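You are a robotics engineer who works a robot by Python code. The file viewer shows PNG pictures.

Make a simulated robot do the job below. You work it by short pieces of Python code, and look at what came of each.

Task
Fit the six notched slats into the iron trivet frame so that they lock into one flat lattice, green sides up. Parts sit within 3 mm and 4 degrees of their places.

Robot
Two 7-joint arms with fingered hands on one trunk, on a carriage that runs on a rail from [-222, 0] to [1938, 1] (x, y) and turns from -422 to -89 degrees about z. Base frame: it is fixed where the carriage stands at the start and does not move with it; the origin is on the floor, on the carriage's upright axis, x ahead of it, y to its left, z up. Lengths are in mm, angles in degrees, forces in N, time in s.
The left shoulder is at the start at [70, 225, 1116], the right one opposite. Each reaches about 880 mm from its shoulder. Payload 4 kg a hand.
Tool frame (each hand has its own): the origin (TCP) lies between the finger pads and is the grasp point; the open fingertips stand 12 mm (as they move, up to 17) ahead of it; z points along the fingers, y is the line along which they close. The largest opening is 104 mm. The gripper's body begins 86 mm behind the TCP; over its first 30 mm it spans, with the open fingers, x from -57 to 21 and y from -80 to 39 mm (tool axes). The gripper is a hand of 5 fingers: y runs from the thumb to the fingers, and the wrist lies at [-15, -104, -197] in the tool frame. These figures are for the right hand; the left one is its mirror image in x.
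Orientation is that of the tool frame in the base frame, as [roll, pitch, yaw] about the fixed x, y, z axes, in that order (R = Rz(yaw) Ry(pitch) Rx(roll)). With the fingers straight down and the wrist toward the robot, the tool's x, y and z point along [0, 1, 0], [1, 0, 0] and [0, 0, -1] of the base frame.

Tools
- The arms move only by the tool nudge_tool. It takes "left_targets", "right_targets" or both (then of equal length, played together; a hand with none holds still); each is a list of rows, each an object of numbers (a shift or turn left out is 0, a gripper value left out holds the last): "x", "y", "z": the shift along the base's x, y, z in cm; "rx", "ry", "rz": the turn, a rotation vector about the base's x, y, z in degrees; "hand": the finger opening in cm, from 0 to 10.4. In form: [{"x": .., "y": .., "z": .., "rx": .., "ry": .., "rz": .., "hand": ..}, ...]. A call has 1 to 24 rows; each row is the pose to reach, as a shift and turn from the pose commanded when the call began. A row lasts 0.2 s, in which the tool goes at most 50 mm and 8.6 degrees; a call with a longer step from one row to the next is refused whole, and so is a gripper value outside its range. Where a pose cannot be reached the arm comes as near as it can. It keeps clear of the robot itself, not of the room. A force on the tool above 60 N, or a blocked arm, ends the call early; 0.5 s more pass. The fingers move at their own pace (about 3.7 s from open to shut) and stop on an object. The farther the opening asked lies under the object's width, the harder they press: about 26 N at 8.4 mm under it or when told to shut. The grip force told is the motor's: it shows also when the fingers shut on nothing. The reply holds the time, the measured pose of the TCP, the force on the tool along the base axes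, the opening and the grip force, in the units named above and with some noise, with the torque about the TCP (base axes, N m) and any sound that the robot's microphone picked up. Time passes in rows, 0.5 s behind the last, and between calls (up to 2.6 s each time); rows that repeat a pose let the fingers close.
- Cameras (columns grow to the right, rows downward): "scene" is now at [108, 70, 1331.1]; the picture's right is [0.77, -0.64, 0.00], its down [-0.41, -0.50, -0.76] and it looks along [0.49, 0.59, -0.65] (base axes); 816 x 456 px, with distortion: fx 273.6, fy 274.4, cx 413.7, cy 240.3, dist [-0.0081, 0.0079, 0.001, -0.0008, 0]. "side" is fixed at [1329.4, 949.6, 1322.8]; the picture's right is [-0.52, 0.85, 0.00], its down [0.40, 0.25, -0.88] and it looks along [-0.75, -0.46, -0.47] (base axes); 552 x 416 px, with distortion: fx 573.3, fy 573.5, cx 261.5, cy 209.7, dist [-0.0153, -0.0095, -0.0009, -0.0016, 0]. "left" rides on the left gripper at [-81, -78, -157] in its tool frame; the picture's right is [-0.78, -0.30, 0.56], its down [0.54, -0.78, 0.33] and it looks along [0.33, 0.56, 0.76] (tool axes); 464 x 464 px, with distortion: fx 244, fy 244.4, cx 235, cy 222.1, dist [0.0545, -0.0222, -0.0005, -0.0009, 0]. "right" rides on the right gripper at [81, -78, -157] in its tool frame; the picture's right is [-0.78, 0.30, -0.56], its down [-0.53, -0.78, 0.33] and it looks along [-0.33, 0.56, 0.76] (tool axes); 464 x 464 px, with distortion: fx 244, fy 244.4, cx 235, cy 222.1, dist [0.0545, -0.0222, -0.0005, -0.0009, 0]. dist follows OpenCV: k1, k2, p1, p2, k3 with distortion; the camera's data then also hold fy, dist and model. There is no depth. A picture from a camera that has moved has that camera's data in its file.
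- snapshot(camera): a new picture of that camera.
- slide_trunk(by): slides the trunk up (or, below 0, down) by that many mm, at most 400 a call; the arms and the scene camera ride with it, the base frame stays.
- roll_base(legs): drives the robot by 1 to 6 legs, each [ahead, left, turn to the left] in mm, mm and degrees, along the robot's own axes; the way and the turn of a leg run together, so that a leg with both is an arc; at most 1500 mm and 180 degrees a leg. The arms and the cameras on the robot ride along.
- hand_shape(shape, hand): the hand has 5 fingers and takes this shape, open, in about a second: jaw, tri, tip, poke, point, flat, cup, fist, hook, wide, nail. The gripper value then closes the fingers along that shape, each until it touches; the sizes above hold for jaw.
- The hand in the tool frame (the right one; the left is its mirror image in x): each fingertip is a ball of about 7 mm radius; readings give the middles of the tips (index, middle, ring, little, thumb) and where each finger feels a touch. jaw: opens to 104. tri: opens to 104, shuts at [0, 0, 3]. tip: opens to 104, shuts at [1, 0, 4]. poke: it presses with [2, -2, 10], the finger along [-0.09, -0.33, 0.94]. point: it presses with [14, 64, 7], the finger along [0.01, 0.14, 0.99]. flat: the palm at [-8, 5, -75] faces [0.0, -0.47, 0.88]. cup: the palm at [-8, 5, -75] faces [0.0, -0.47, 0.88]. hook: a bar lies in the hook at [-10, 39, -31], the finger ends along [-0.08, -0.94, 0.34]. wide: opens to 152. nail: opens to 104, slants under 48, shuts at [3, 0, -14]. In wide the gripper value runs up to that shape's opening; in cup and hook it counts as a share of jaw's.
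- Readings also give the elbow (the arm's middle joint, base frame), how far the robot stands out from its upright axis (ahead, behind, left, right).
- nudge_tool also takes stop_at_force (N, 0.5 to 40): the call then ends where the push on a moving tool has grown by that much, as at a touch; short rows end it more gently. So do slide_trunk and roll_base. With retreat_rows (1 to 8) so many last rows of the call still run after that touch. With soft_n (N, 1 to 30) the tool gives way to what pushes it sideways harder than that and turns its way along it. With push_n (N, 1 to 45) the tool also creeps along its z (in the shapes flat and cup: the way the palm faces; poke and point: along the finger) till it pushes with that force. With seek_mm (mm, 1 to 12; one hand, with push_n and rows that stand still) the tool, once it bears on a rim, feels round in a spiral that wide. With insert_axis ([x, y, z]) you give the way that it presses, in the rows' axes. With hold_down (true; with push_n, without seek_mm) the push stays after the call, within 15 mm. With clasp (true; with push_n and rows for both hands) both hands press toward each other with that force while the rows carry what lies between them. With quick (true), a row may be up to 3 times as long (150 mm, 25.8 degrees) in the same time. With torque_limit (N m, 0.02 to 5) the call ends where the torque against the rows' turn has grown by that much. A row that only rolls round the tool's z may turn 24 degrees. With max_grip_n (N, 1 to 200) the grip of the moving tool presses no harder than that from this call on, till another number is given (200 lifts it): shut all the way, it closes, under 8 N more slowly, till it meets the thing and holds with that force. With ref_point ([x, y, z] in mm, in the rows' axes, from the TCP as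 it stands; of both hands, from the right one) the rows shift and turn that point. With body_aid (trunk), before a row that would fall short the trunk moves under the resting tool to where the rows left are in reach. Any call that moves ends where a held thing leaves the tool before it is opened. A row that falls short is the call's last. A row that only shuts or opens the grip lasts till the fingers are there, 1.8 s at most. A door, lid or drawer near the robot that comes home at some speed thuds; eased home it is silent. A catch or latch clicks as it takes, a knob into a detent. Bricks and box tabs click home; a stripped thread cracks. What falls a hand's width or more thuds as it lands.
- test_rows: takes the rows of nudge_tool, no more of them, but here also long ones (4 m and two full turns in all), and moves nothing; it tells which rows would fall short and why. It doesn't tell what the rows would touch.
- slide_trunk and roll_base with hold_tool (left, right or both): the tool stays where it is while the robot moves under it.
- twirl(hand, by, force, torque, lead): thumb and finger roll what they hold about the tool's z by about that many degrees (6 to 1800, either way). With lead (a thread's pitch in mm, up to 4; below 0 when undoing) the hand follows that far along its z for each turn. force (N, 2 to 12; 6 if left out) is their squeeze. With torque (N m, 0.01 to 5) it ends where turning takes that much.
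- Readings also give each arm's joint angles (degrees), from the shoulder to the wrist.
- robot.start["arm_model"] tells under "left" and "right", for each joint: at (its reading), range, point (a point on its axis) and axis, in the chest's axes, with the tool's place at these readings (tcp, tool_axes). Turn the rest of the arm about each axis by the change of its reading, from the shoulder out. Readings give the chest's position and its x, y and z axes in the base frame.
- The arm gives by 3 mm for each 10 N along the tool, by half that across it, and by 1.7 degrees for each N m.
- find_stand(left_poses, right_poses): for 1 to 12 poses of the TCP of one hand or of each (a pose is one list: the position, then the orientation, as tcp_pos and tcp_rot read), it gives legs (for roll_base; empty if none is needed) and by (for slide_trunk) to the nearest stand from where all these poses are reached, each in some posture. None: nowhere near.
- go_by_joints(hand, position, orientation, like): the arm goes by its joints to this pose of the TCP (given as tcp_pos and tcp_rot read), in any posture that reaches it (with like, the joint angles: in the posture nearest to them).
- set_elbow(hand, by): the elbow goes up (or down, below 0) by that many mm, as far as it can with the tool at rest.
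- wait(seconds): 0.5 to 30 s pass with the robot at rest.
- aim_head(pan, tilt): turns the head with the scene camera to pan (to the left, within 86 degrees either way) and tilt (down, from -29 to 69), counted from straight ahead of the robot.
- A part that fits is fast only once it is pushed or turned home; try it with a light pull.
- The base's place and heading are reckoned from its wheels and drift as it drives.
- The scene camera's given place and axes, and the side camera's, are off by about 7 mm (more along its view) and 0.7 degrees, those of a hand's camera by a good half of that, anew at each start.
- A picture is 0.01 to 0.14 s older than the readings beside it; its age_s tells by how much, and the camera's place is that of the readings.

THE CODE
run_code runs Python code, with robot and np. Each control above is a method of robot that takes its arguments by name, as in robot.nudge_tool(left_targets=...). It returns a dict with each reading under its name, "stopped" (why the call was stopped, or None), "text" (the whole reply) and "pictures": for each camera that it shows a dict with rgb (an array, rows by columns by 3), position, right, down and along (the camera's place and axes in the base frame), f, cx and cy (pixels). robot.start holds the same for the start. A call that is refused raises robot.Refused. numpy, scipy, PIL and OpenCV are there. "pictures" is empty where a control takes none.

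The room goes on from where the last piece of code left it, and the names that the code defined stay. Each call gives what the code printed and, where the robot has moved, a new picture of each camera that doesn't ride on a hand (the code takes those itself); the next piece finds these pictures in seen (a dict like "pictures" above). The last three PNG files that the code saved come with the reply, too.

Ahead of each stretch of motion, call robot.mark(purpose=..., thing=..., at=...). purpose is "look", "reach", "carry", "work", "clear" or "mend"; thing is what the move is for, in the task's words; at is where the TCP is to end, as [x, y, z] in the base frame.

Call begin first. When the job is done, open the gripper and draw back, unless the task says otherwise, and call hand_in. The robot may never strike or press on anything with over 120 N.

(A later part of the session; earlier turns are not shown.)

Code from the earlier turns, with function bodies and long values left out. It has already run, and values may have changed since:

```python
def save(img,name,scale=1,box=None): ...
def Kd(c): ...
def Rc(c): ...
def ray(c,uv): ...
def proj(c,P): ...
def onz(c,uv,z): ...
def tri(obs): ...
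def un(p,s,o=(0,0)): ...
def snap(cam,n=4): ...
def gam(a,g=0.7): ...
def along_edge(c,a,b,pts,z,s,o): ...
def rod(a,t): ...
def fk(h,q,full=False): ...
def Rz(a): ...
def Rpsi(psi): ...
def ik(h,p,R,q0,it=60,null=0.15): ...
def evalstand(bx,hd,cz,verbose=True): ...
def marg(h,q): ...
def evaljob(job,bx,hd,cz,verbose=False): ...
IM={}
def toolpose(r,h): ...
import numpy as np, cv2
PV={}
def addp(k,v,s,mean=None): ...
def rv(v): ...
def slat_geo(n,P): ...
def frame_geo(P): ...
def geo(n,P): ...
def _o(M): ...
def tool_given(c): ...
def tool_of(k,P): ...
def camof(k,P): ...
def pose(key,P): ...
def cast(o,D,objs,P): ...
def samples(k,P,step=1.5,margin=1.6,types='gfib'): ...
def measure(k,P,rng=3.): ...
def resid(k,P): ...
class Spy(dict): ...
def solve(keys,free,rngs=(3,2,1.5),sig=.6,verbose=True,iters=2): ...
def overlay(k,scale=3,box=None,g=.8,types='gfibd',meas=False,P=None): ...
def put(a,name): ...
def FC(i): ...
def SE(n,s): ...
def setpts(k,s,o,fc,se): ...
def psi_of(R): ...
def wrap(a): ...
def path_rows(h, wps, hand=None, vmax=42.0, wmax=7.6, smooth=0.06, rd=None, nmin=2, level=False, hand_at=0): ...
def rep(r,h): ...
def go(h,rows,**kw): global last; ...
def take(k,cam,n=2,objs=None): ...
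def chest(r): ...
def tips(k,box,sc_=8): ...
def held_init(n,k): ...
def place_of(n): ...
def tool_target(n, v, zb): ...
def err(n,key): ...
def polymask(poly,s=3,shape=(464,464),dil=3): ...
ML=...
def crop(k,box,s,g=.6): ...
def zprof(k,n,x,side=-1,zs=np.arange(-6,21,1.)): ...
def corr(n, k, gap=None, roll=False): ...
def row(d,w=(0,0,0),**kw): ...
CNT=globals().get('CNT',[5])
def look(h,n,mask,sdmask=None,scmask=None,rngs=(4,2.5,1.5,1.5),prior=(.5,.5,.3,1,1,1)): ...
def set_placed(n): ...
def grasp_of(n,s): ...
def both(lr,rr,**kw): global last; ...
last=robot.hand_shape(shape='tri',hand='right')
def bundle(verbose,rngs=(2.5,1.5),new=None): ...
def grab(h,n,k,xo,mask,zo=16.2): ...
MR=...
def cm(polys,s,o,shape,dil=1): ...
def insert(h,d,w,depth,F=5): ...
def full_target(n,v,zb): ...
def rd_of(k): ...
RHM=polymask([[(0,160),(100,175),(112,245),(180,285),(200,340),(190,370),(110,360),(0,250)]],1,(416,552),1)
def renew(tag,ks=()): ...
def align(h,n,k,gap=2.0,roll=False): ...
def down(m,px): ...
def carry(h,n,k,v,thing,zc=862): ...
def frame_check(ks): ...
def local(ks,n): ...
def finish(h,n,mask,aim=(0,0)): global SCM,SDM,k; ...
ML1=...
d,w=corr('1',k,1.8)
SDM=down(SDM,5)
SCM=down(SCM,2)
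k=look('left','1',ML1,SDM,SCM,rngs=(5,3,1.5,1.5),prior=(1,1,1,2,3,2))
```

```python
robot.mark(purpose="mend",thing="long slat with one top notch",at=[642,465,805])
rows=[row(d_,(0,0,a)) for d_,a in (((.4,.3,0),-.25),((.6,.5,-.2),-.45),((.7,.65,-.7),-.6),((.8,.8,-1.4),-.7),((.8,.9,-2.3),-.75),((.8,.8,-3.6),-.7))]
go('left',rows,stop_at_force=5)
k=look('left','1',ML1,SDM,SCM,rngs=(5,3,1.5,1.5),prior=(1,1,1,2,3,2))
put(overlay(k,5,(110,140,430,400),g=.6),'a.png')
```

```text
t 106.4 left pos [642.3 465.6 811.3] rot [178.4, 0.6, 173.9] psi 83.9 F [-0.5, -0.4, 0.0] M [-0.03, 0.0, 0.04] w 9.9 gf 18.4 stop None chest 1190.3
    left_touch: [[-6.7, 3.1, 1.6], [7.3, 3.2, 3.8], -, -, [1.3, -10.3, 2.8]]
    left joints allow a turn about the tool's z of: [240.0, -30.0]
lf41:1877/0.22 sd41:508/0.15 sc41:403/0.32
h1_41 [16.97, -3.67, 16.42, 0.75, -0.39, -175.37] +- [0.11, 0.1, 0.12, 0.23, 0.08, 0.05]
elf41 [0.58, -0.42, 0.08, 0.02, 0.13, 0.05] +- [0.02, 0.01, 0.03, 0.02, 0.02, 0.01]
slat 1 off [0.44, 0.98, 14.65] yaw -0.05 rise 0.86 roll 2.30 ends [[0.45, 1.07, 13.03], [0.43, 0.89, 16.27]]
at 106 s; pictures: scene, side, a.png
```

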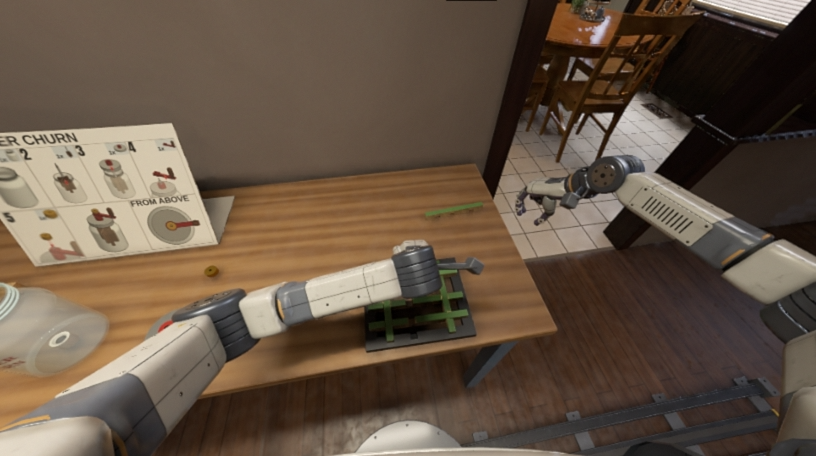

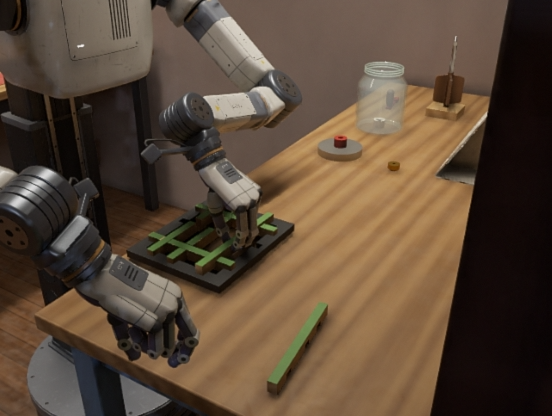

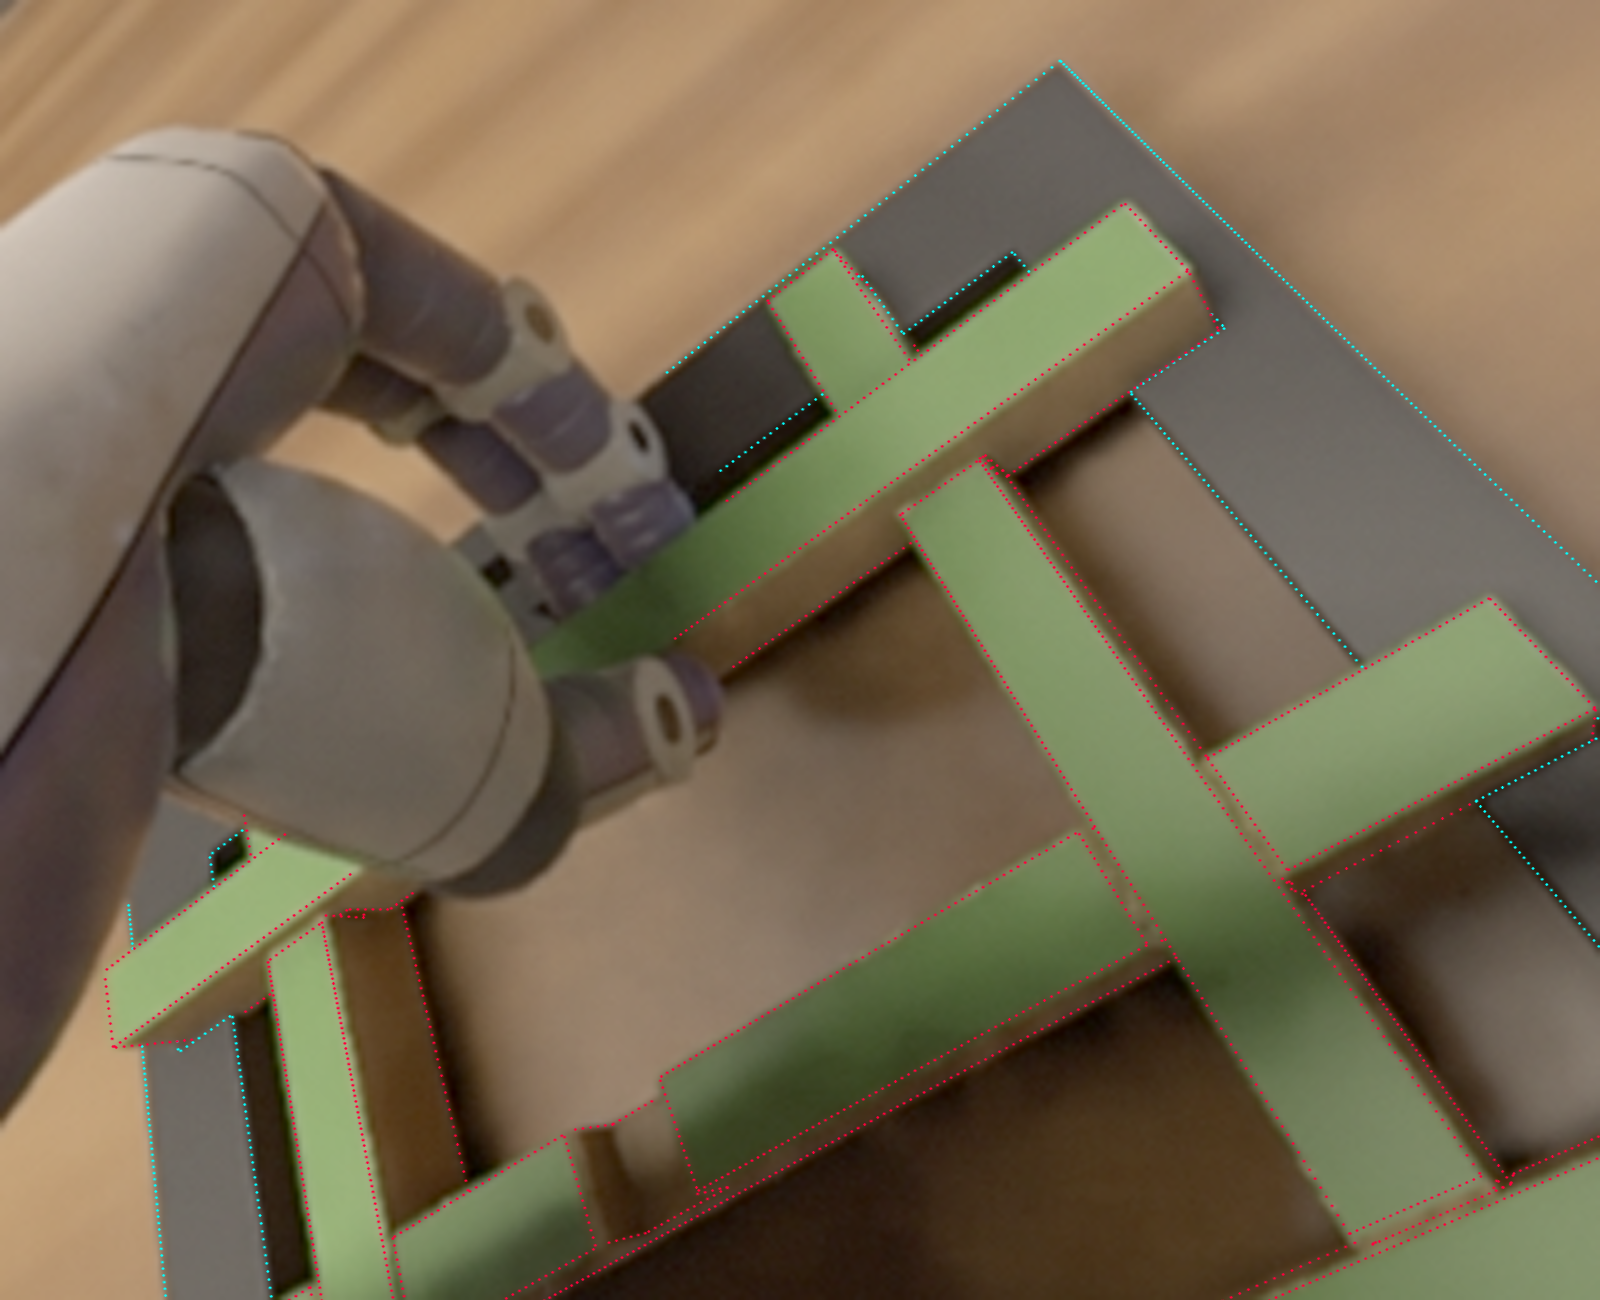

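```python
robot.mark(purpose="work",thing="long slat with one top notch",at=[642,465,805])
go('left',[row((-.2*min(1,z/3),-.3*min(1,z/3),-z),(-.7*min(1,z/5),.6*min(1,z/5),0)) for z in (1.5,3.3,5,6.3,7.3)],stop_at_force=8)
k=look('left','1',ML1,SDM,SCM,rngs=(5,3,1.5,1.5),prior=(1,1,1,2,3,2))
put(overlay(k,5,(110,140,430,400),g=.6),'a.png')
```

```text
t 107.7 left pos [641.3 466.3 805.6] rot [178.8, 0.4, 174.0] psi 84.0 F [-2.6, -0.8, 4.3] M [-0.04, 0.04, 0.01] w 8.4 gf 18.4 stop None chest 1190.4
    left_touch: [[-7.9, 4.0, 3.1], [4.9, 3.4, 3.3], -, -, [0.1, -11.1, 2.8]]
    left joints allow a turn about the tool's z of: [240.0, -90.0]
lf42:1831/0.25 sd42:500/0.15 sc42:396/0.31
h1_42 [16.16, -3.9, 16.18, 0.84, 0.42, -175.58] +- [0.1, 0.1, 0.12, 0.25, 0.08, 0.05]
elf42 [0.57, -1.48, 0.12, -0.03, 0.0, 0.03] +- [0.02, 0.01, 0.03, 0.02, 0.02, 0.01]
slat 1 off [0.33, 0.96, 9.02] yaw -0.12 rise 0.01 roll 1.93 ends [[0.33, 1.18, 9.0], [0.33, 0.73, 9.04]]
at 108 s; pictures: scene, side, a.png
```

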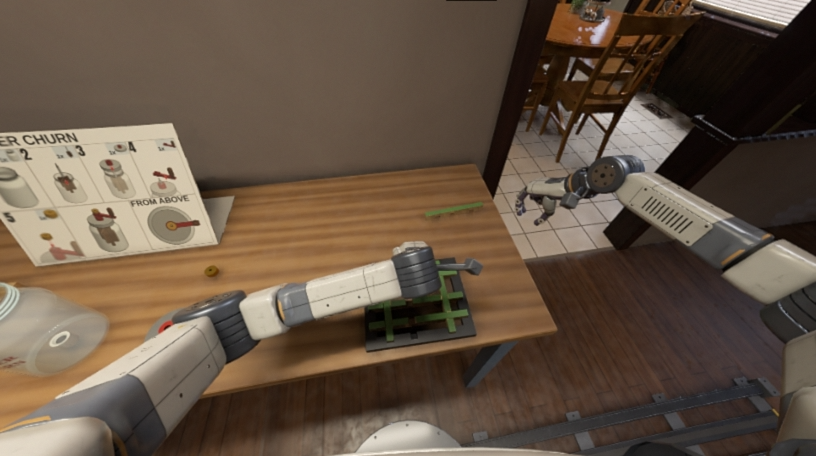

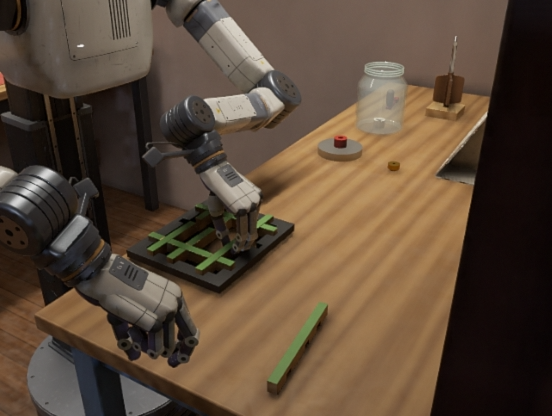

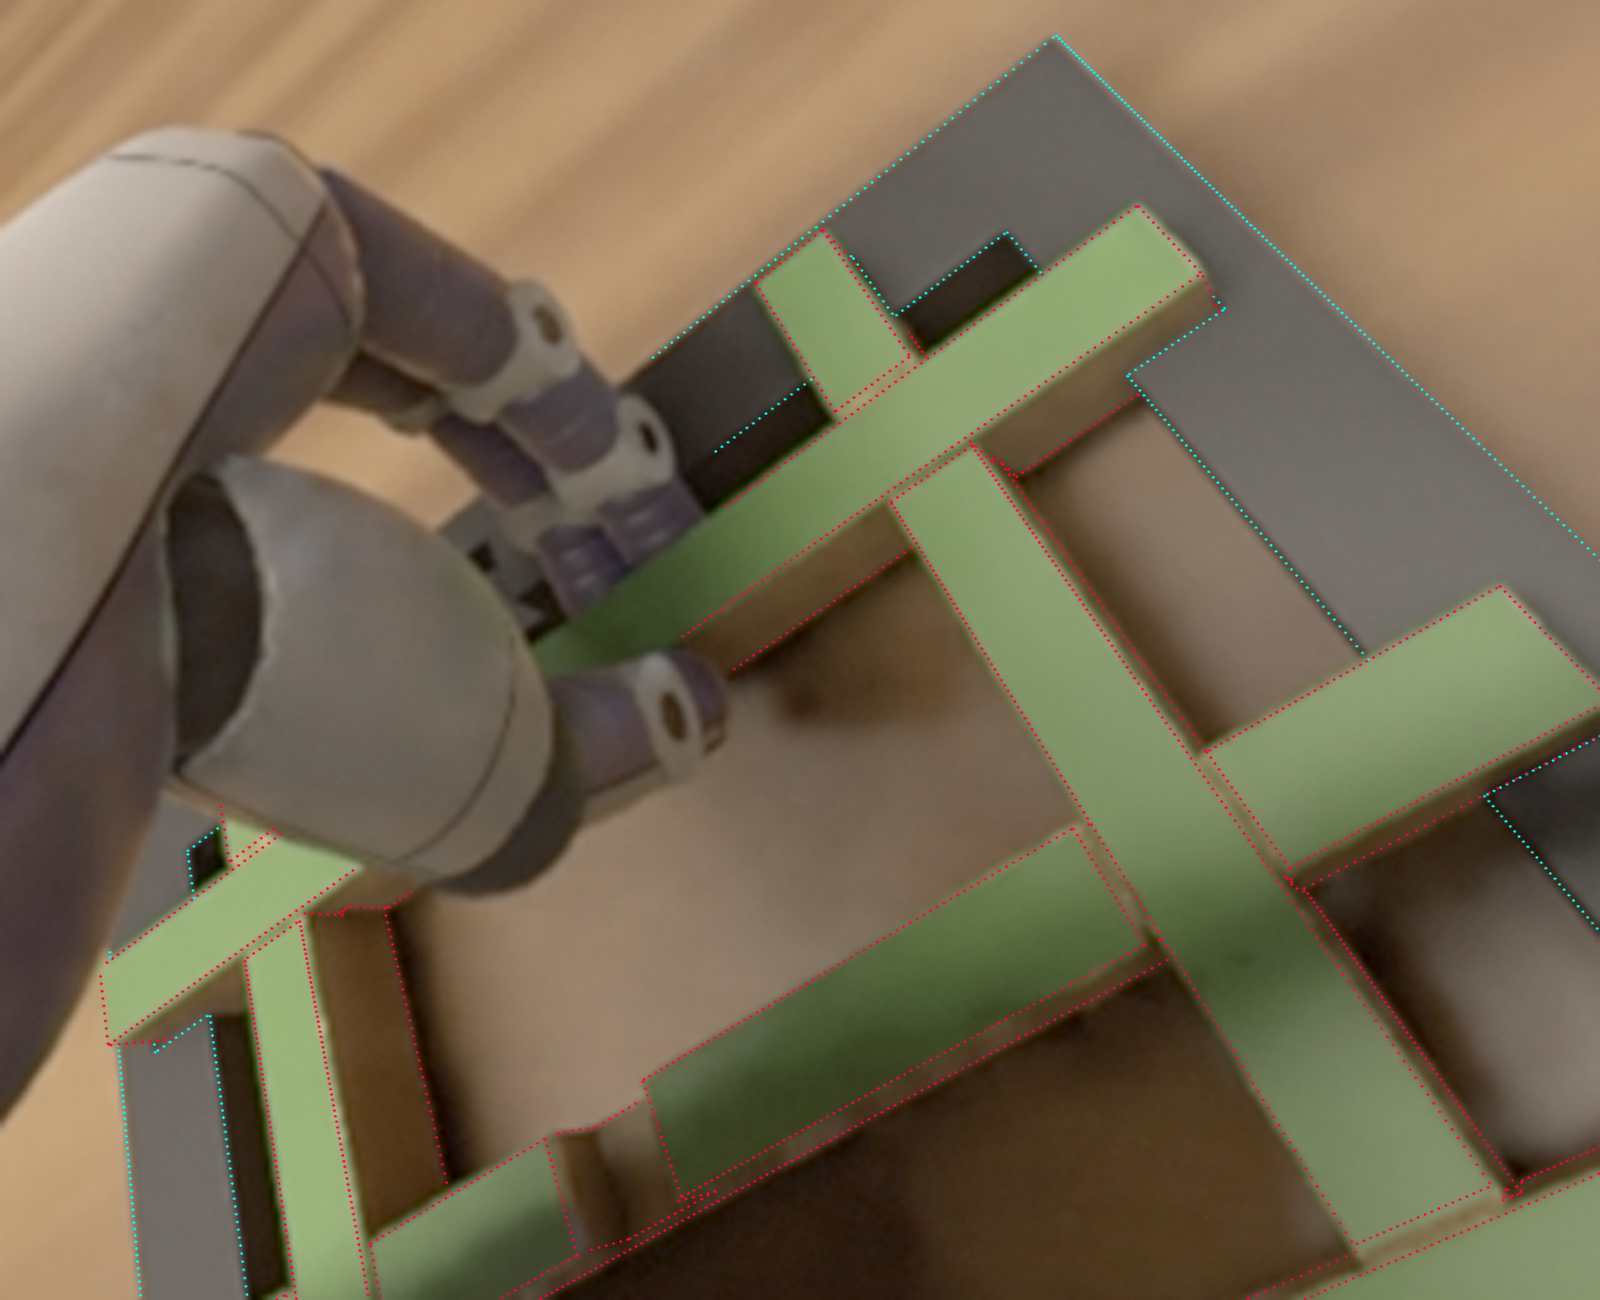

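```python
p,R=toolpose(last,'left')
robot.mark(purpose="clear",thing="long slat with one top notch",at=[340,500,900])
rd=dict(last);rd['left_tcp_pos']=p+[0,-2.7,0]
rows=path_rows('left',[(p[0],p[1]-2.7,862,84),(340,500,900,84)],hand=50,smooth=.03,level=True,hand_at=2,rd=rd,vmax=38)
for r_ in rows: r_['y']-=.27
rows=[row((0,-.6,0),hand=1.85),row((0,-1.6,0)),row((0,-2.7,0)),row((0,-2.7,0),hand=1.85),row((0,-2.7,0)),row((0,-2.7,4))]+rows
tx=robot.test_rows(left_targets=rows)['text'];print(len(rows),tx.splitlines()[0])
go('left',rows)
set_placed('1');renew('e')
CNT[0]=43;take('sc43','scene',3);take('sd43','side',3)['mask']=RHM
frame_check(['sd43'])
local(['sc43','sd43'],None)
```

```text
17 every row is in reach
t 113.1 left pos [342.8 499.4 900. ] rot [-179.9, 0.2, 173.8] psi 83.8 F [0.0, 0.3, -0.8] M [0.01, -0.01, -0.02] w 49.5 gf 0.0 stop None chest 1189.1
    left joints allow a turn about the tool's z of: [230.0, -100.0]
sd43 [-0.09, 0.14, 0.03]
sc43:696/0.29 sd43:675/0.14
slat 1 off [0.26, 0.06, 8.84] yaw -0.01 rise 0.01 roll -0.00 ends [[0.26, 0.08, 8.81], [0.26, 0.03, 8.87]]
slat 2 off [-0.01, 0.12, 8.91] yaw -0.02 rise -0.00 roll -0.02 ends [[-0.01, 0.14, 8.92], [-0.01, 0.09, 8.9]]
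slat 3 off [-0.03, 0.0, 8.86] yaw -0.01 rise -0.01 roll -0.00 ends [[-0.03, 0.03, 8.87], [-0.03, -0.03, 8.85]]
slat 4 off [0.26, 0.15, 8.8] yaw -0.01 rise 0.01 roll -0.02 ends [[0.25, 0.15, 8.79], [0.28, 0.15, 8.82]]
slat 6 off [0.27, 0.11, 8.87] yaw -0.06 rise -0.00 roll -0.02 ends [[0.18, 0.11, 8.87], [0.36, 0.11, 8.86]]
at 113 s; pictures: scene, side
```

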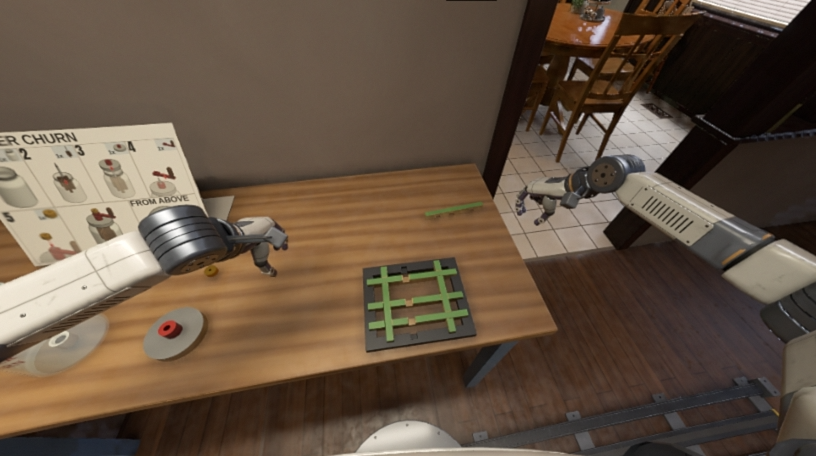

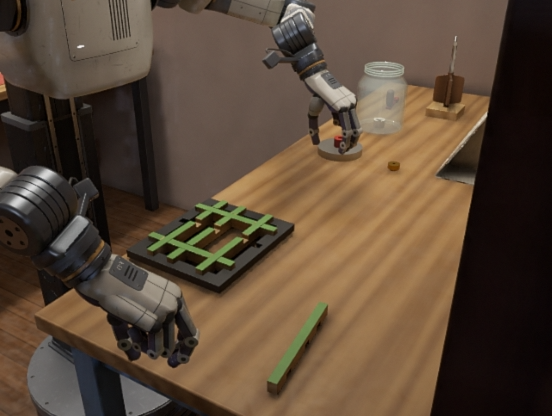

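```python
print('left elbow',last['left_elbow'],last['left_joint angles'])
g5=grasp_of('5',22);ps=PV['s5'][2]+90
robot.mark(purpose="reach",thing="short slat with three notches below",at=[g5[0],g5[1],797])
rows=path_rows('right',[(g5[0]+3,g5[1]-2,846,ps+.5),(g5[0],g5[1],808,ps)],hand=34,vmax=32,smooth=.04,level=True)
tx=robot.test_rows(right_targets=rows)['text'];print(len(rows),tx.splitlines()[0])
if tx.startswith('every row'):
    go('right',rows)
    CNT[0]=44;take('rt44','right')
    solve(['rt44'],['ert44'],rngs=(5,3,1.5));v=held_init('5','rt44');print(v.round(2).tolist())
    if abs(v[1])<4 and not last['stopped']:
        k,v=grab('right','5','rt44',21.7,MR,zo=15.3)
        put(overlay(k,2),'a.png')
```

```text
left elbow [37.0, 238.9, 1079.5] [40.1, 66.1, -52.8, 130.0, 38.1, -74.6, 60.8]
9 every row is in reach
t 115.5 right pos [806.7 677.2 808.9] rot [179.9, 0.0, -174.9] psi 95.1 F [0.3, -1.2, 0.4] M [0.01, 0.0, -0.02] w 34.4 gf 0.0 stop None chest 1192.0
    right joints allow a turn about the tool's z of: [100.0, -60.0]
rt44:237/0.08
ert44 [0.5, 0.82, -0.42, -0.02, 0.01, -0.07] +- [0.15, 0.25, 0.54, 0.12, 0.11, 0.06]
[19.17, -3.17, 27.6, 0.0, 0.0, -179.97]
t 117.8 right pos [809.9 674.  797.3] rot [179.9, 0.0, -174.9] psi 95.1 F [-0.8, 1.1, -0.1] M [0.03, -0.01, -0.03] w 10.0 gf 18.0 stop None chest 1192.0
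    right_touch: [[8.4, 6.7, 4.1], [-9.0, 6.6, 3.2], -, -, [-0.6, -7.7, 3.7]]
    right joints allow a turn about the tool's z of: [100.0, -60.0]
rt45:192/0.07
s5g [785.74, 671.87, 4.1] +- [0.79, 0.82, 0.15]
ert45 [0.08, 0.15, 0.24, 0.01, -0.0, 0.0] +- [0.77, 0.77, 0.58, 0.12, 0.12, 0.12]
in hand [23.47, 0.75, 16.79, 0.0, 0.0, 178.93]
at 118 s; pictures: scene, side, a.png
```

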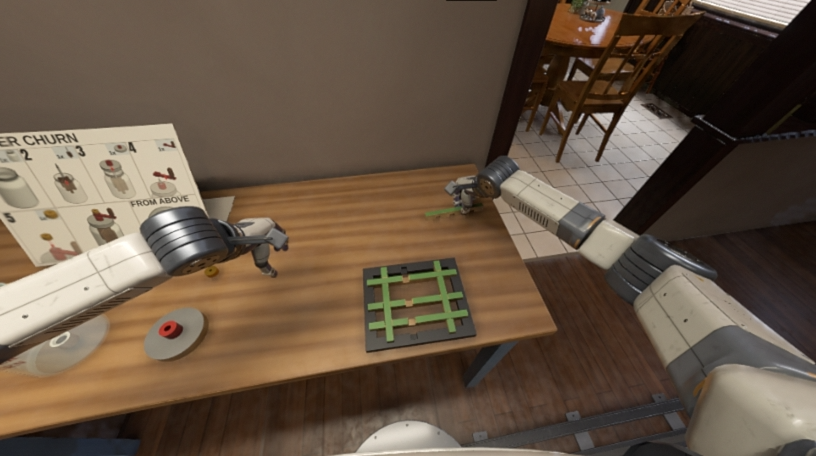

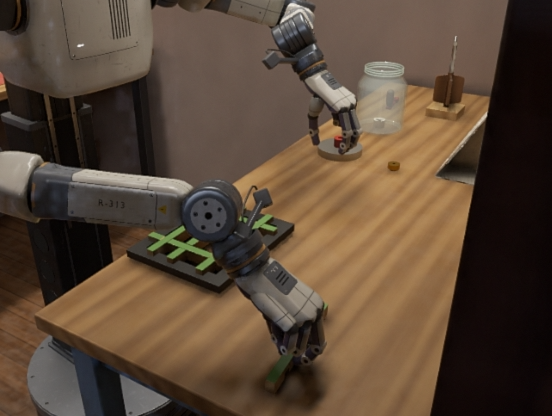

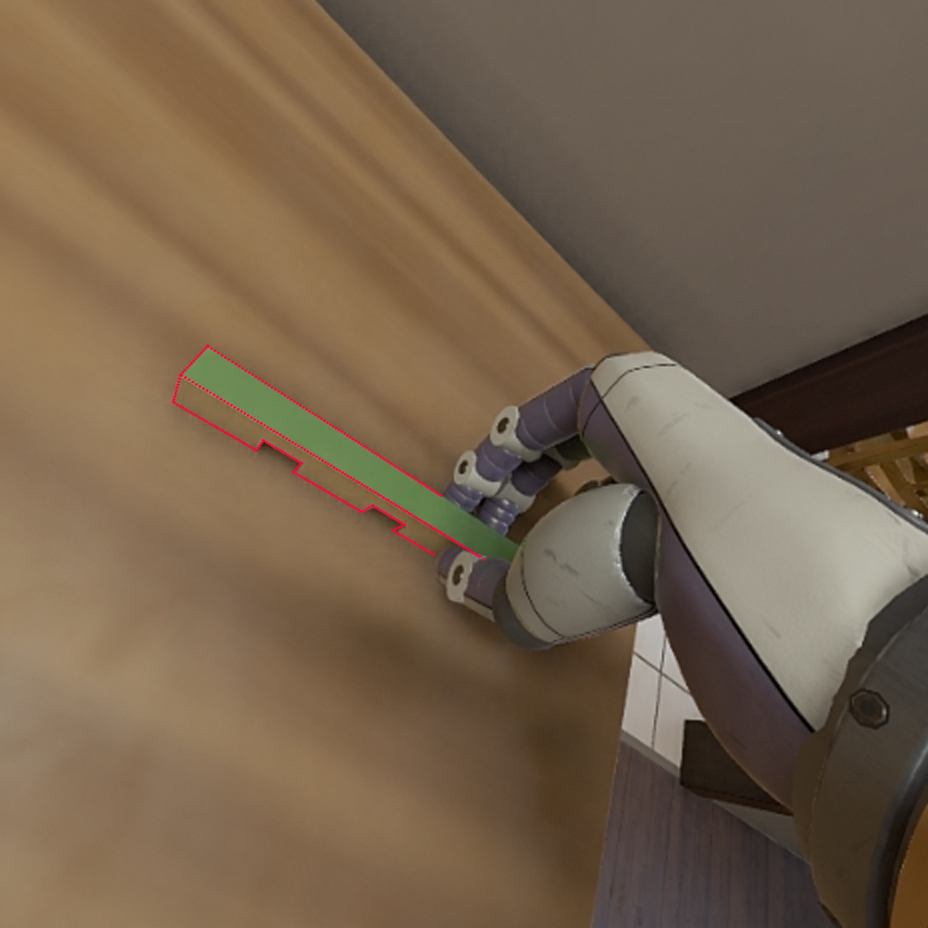

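```python
if carry('right','5',k,v,"short slat with three notches below",zc=858):
    k=look('right','5',MR,np.zeros((416,552),bool),np.zeros((456,816),bool),rngs=(9,6,3,1.5),prior=(1,1.5,1,3,2,3))
    put(overlay(k,3),'a.png')
    i=CNT[0];put(np.vstack([overlay('sc%d'%i,8,(330,235,510,360),types='gfi'),overlay('sd%d'%i,8,(120,175,300,300),types='gfi')]),'b.png')
```

```text
[607.4 433.4 832.1 179.6] 15 every row is in reach
t 121.3 right pos [607.3 434.4 831.9] rot [-179.8, -0.2, -90.6] psi 179.4 F [0.8, -0.3, -0.1] M [0.01, -0.04, -0.02] w 9.7 gf 18.0 stop None chest 1191.5
    right_touch: [[9.4, 6.2, 3.3], [-8.0, 6.2, 3.8], -, -, [0.6, -8.2, 2.6]]
    right joints allow a turn about the tool's z of: [120.0, -160.0]
[55.1, 33.7, -73.7, 103.5, 82.0, -61.4, -36.0] [973.9, 264.0, 1029.4]
rt46:1921/0.16 sd46:465/0.17 sc46:539/0.37
h5_46 [23.79, -0.83, 15.62, -2.16, 1.05, 179.86] +- [0.1, 0.13, 0.21, 0.21, 0.2, 0.13]
ert46 [-0.82, 1.44, -0.66, 0.05, 0.06, 0.13] +- [0.03, 0.03, 0.04, 0.04, 0.03, 0.01]
slat 5 off [1.47, 0.96, 36.56] yaw 0.73 rise -1.20 roll -2.47 ends [[2.61, 0.98, 38.45], [0.33, 0.93, 34.68]]
at 121 s; pictures: scene, side, a.png, b.png
```

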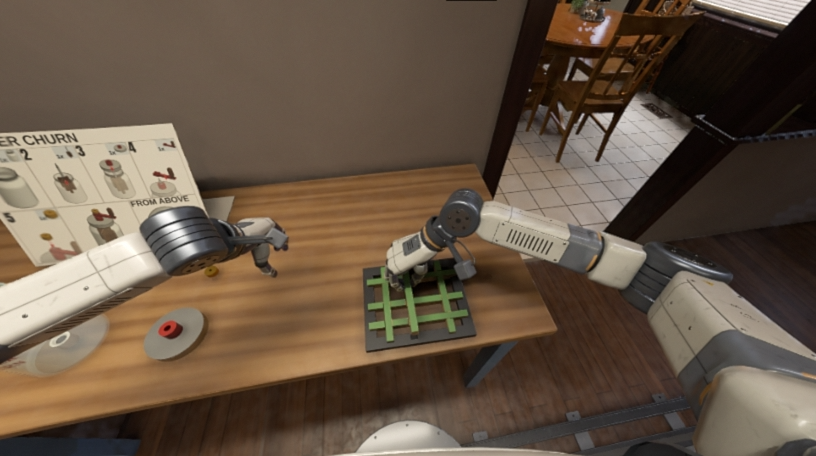

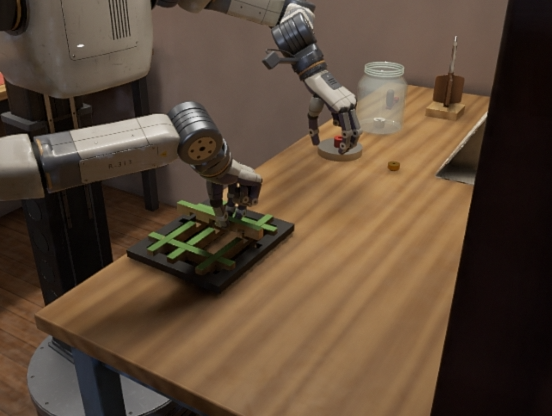

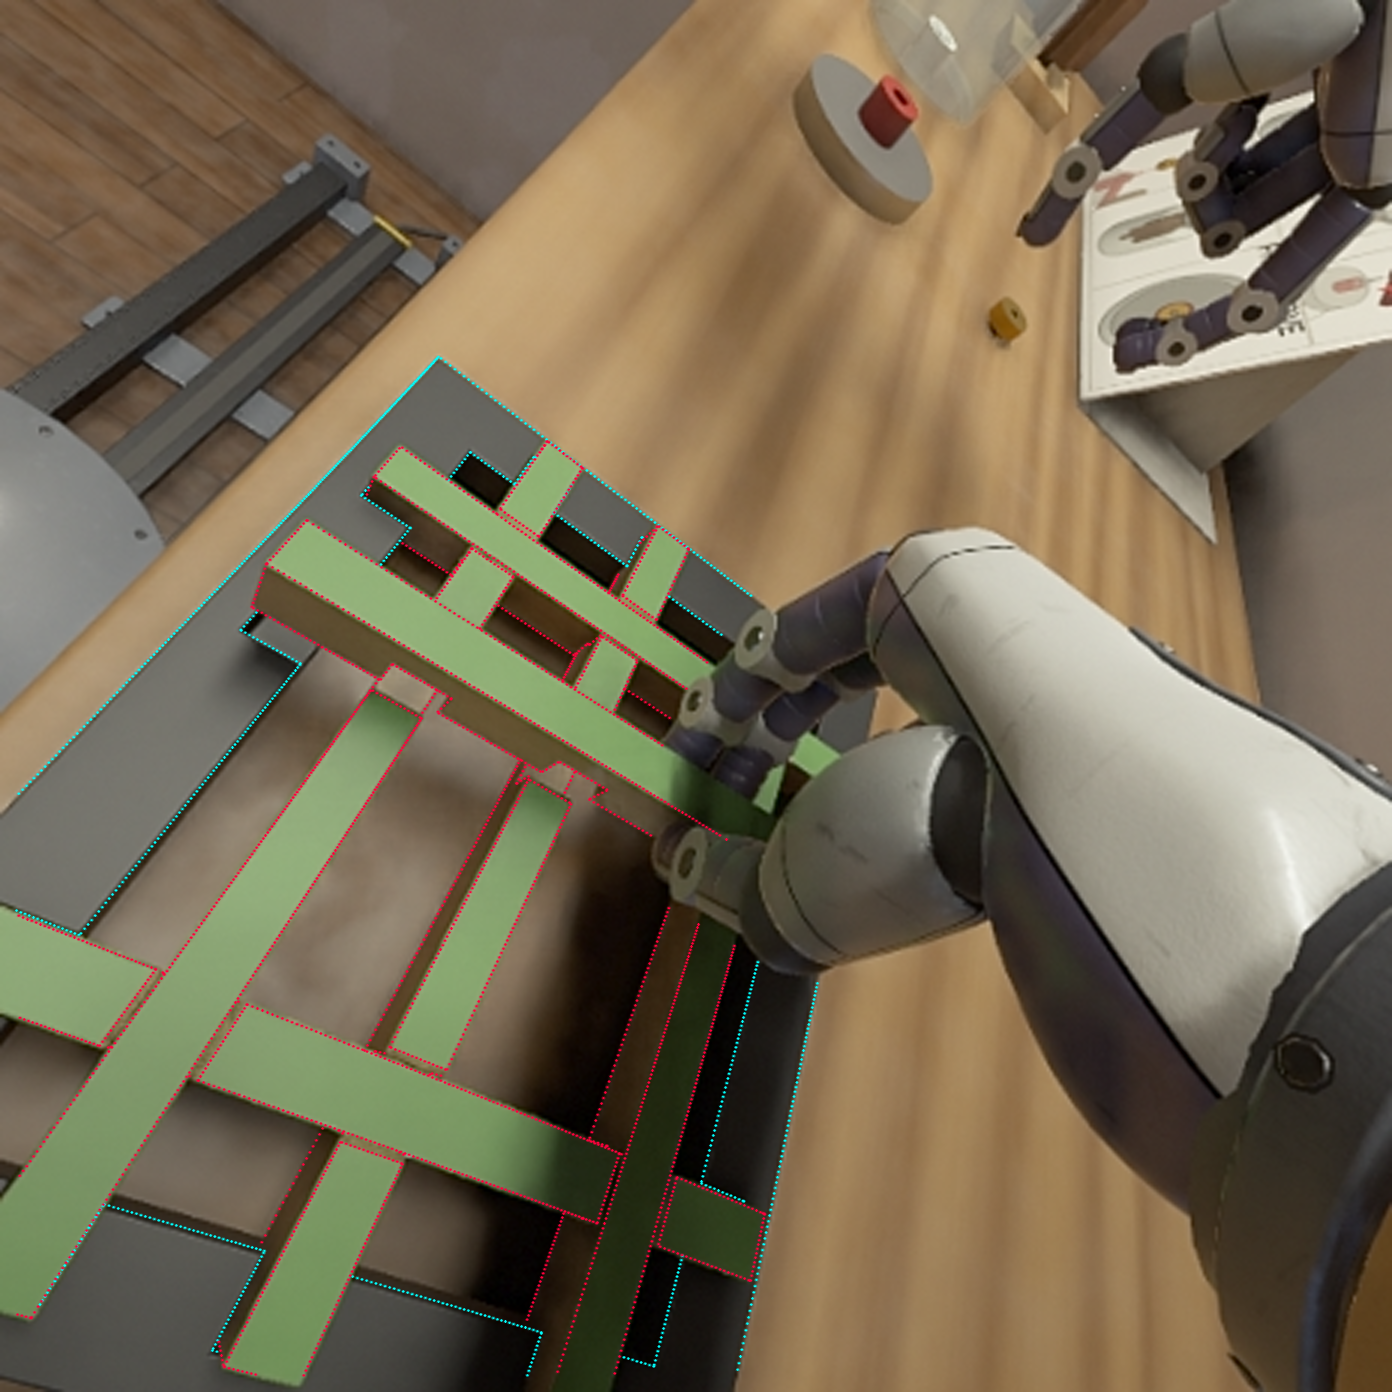

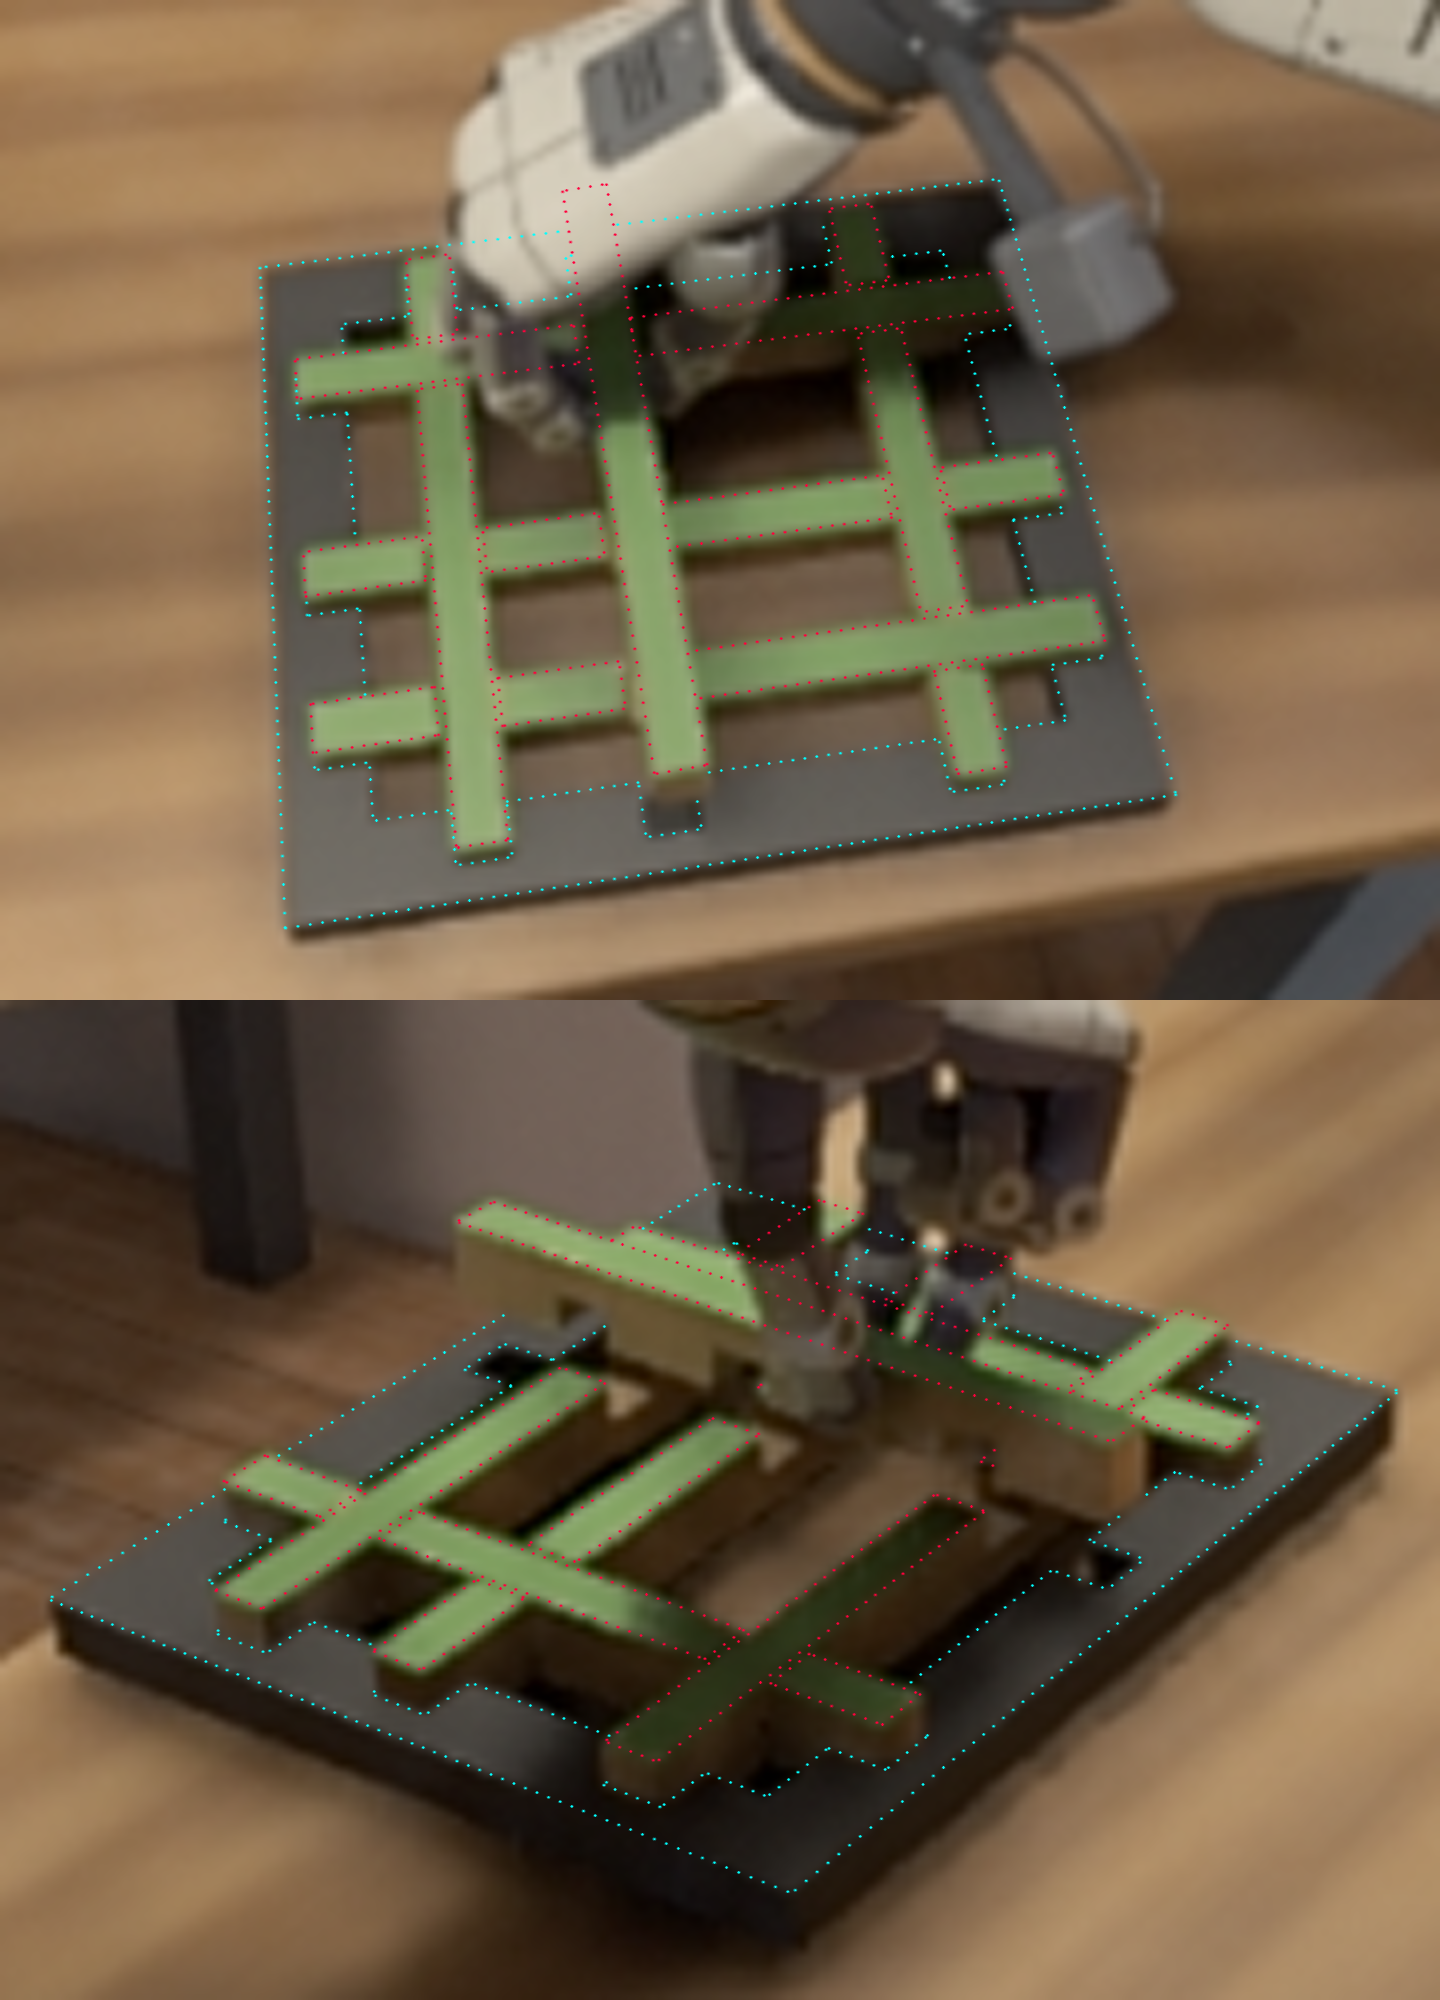

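```python
SCM=cm([[(445,150),(500,40),(800,-350),(1440,-250),(1440,110),(1180,300),(1040,365),(990,240),(900,130),(785,230),(770,330),(670,420),(640,290),(585,305),(600,440),(540,455),(445,360)]],8,(330,235),(456,816))
SDM=cm([[(640,-100),(1145,-100),(1100,250),(1010,280),(975,355),(865,325),(870,430),(770,420),(760,310),(690,150)]],8,(120,175),(416,552))
IM['sc46']['mask']=SCM;IM['sd46']['mask']=SDM
local(['sc43','sd43','rt46','sc46','sd46'],'5')
d,w=corr('5',k,12.5,roll=True);w[1]*=.85
go('right',[row(d*f*[1,1,f],w*f) for f in (.4,.8,1)])
SDM=down(SDM,3)
k=look('right','5',MR,SDM,SCM,rngs=(5,3,1.5,1.5),prior=(1,1,1,2,2,2))
```

```text
sc43:697/0.31 sd43:672/0.14 rt46:1944/0.14 sc46:529/0.34 sd46:438/0.16
h5_46 [23.81, -0.81, 15.66, -2.13, 1.25, 179.95] +- [0.1, 0.13, 0.22, 0.21, 0.21, 0.13]
slat 1 off [0.17, -0.29, 8.51] yaw 0.04 rise 0.03 roll 0.11 ends [[0.17, -0.35, 8.45], [0.17, -0.22, 8.56]]
slat 2 off [-0.45, -0.17, 8.72] yaw 0.02 rise -0.01 roll -0.18 ends [[-0.45, -0.2, 8.74], [-0.45, -0.13, 8.7]]
slat 3 off [-0.51, -0.19, 8.72] yaw 0.01 rise 0.01 roll 0.01 ends [[-0.51, -0.21, 8.71], [-0.51, -0.17, 8.73]]
slat 4 off [-0.05, -0.1, 8.67] yaw -0.07 rise 0.00 roll -0.30 ends [[-0.16, -0.1, 8.66], [0.05, -0.1, 8.67]]
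slat 5 off [0.96, 0.76, 36.22] yaw 0.80 rise -1.27 roll -2.45 ends [[2.21, 0.79, 38.22], [-0.29, 0.73, 34.23]]
slat 6 off [-0.18, -0.15, 8.64] yaw -0.12 rise 0.04 roll -0.09 ends [[-0.37, -0.15, 8.59], [0.01, -0.15, 8.7]]
corr [0.04, -1.1, -4.48] [1.32, 2.42, -0.82]
t 122.3 right pos [607.1 433.6 826.5] rot [178.1, 1.2, -91.1] psi 178.9 F [0.7, 0.1, -1.2] M [0.03, 0.04, -0.04] w 9.7 gf 17.9 stop None chest 1191.5
    right_touch: [[8.5, 6.1, 4.0], [-7.4, 6.2, 3.6], -, -, [-0.5, -8.2, 2.9]]
    right joints allow a turn about the tool's z of: [120.0, -160.0]
rt47:1915/0.14 sd47:424/0.18 sc47:533/0.36
h5_47 [23.89, -0.64, 15.73, -2.02, 1.18, 179.52] +- [0.11, 0.14, 0.24, 0.23, 0.22, 0.14]
ert47 [-1.49, 1.52, -0.24, 0.11, -0.02, -0.04] +- [0.02, 0.02, 0.04, 0.03, 0.03, 0.01]
slat 5 off [-0.29, 0.51, 30.08] yaw -0.13 rise 0.21 roll -0.17 ends [[-0.5, 0.52, 29.75], [-0.09, 0.51, 30.42]]
at 122 s; pictures: scene, side
```

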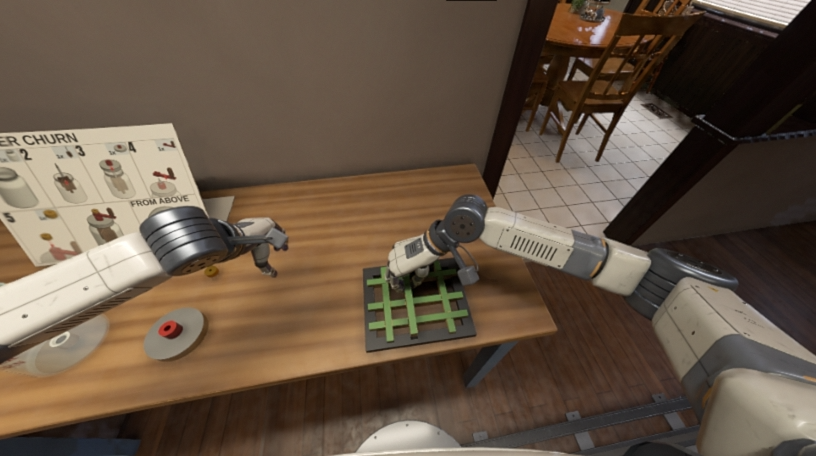

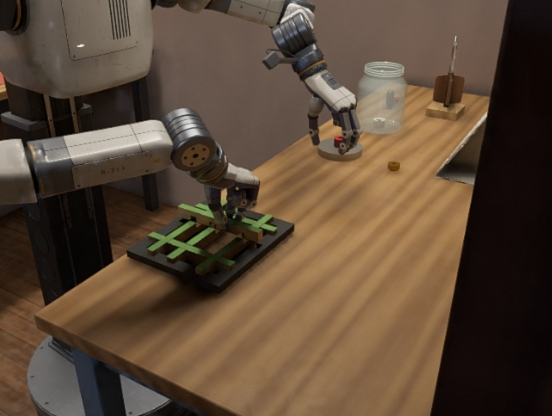

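```python
go('right',[row((0,y,-z)) for y,z in ((-.4,.5),(-.6,1.8),(-.6,4.2),(-.6,7.2),(-.6,9.6))],stop_at_force=4)
SDM=down(SDM,5);SCM=down(SCM,2)
k=look('right','5',MR,SDM,SCM,rngs=(5,3,1.5,1.5),prior=(1,1,1,2,2,2))
put(overlay(k,7,(50,140,280,330),g=.6),'a.png')
```

```text
t 123.7 right pos [608.6 432.6 817. ] rot [178.2, 1.3, -91.1] psi 178.9 F [-0.5, 0.1, -0.8] M [0.0, 0.01, 0.01] w 9.8 gf 18.3 stop None chest 1191.5
    right_touch: [[9.0, 6.1, 4.3], [-7.8, 5.3, 3.8], -, -, [0.2, -7.4, 3.1]]
    right joints allow a turn about the tool's z of: [140.0, -160.0]
rt48:1982/0.24 sd48:427/0.19 sc48:513/0.37
h5_48 [23.96, -0.5, 15.85, -1.86, 1.1, 179.29] +- [0.11, 0.15, 0.24, 0.23, 0.23, 0.14]
ert48 [-1.79, 0.64, -0.49, 0.07, -0.1, -0.01] +- [0.02, 0.02, 0.04, 0.03, 0.03, 0.01]
slat 5 off [0.02, -0.3, 20.27] yaw -0.35 rise 0.19 roll -0.08 ends [[-0.54, -0.29, 19.98], [0.57, -0.3, 20.57]]
at 124 s; pictures: scene, side, a.png
```

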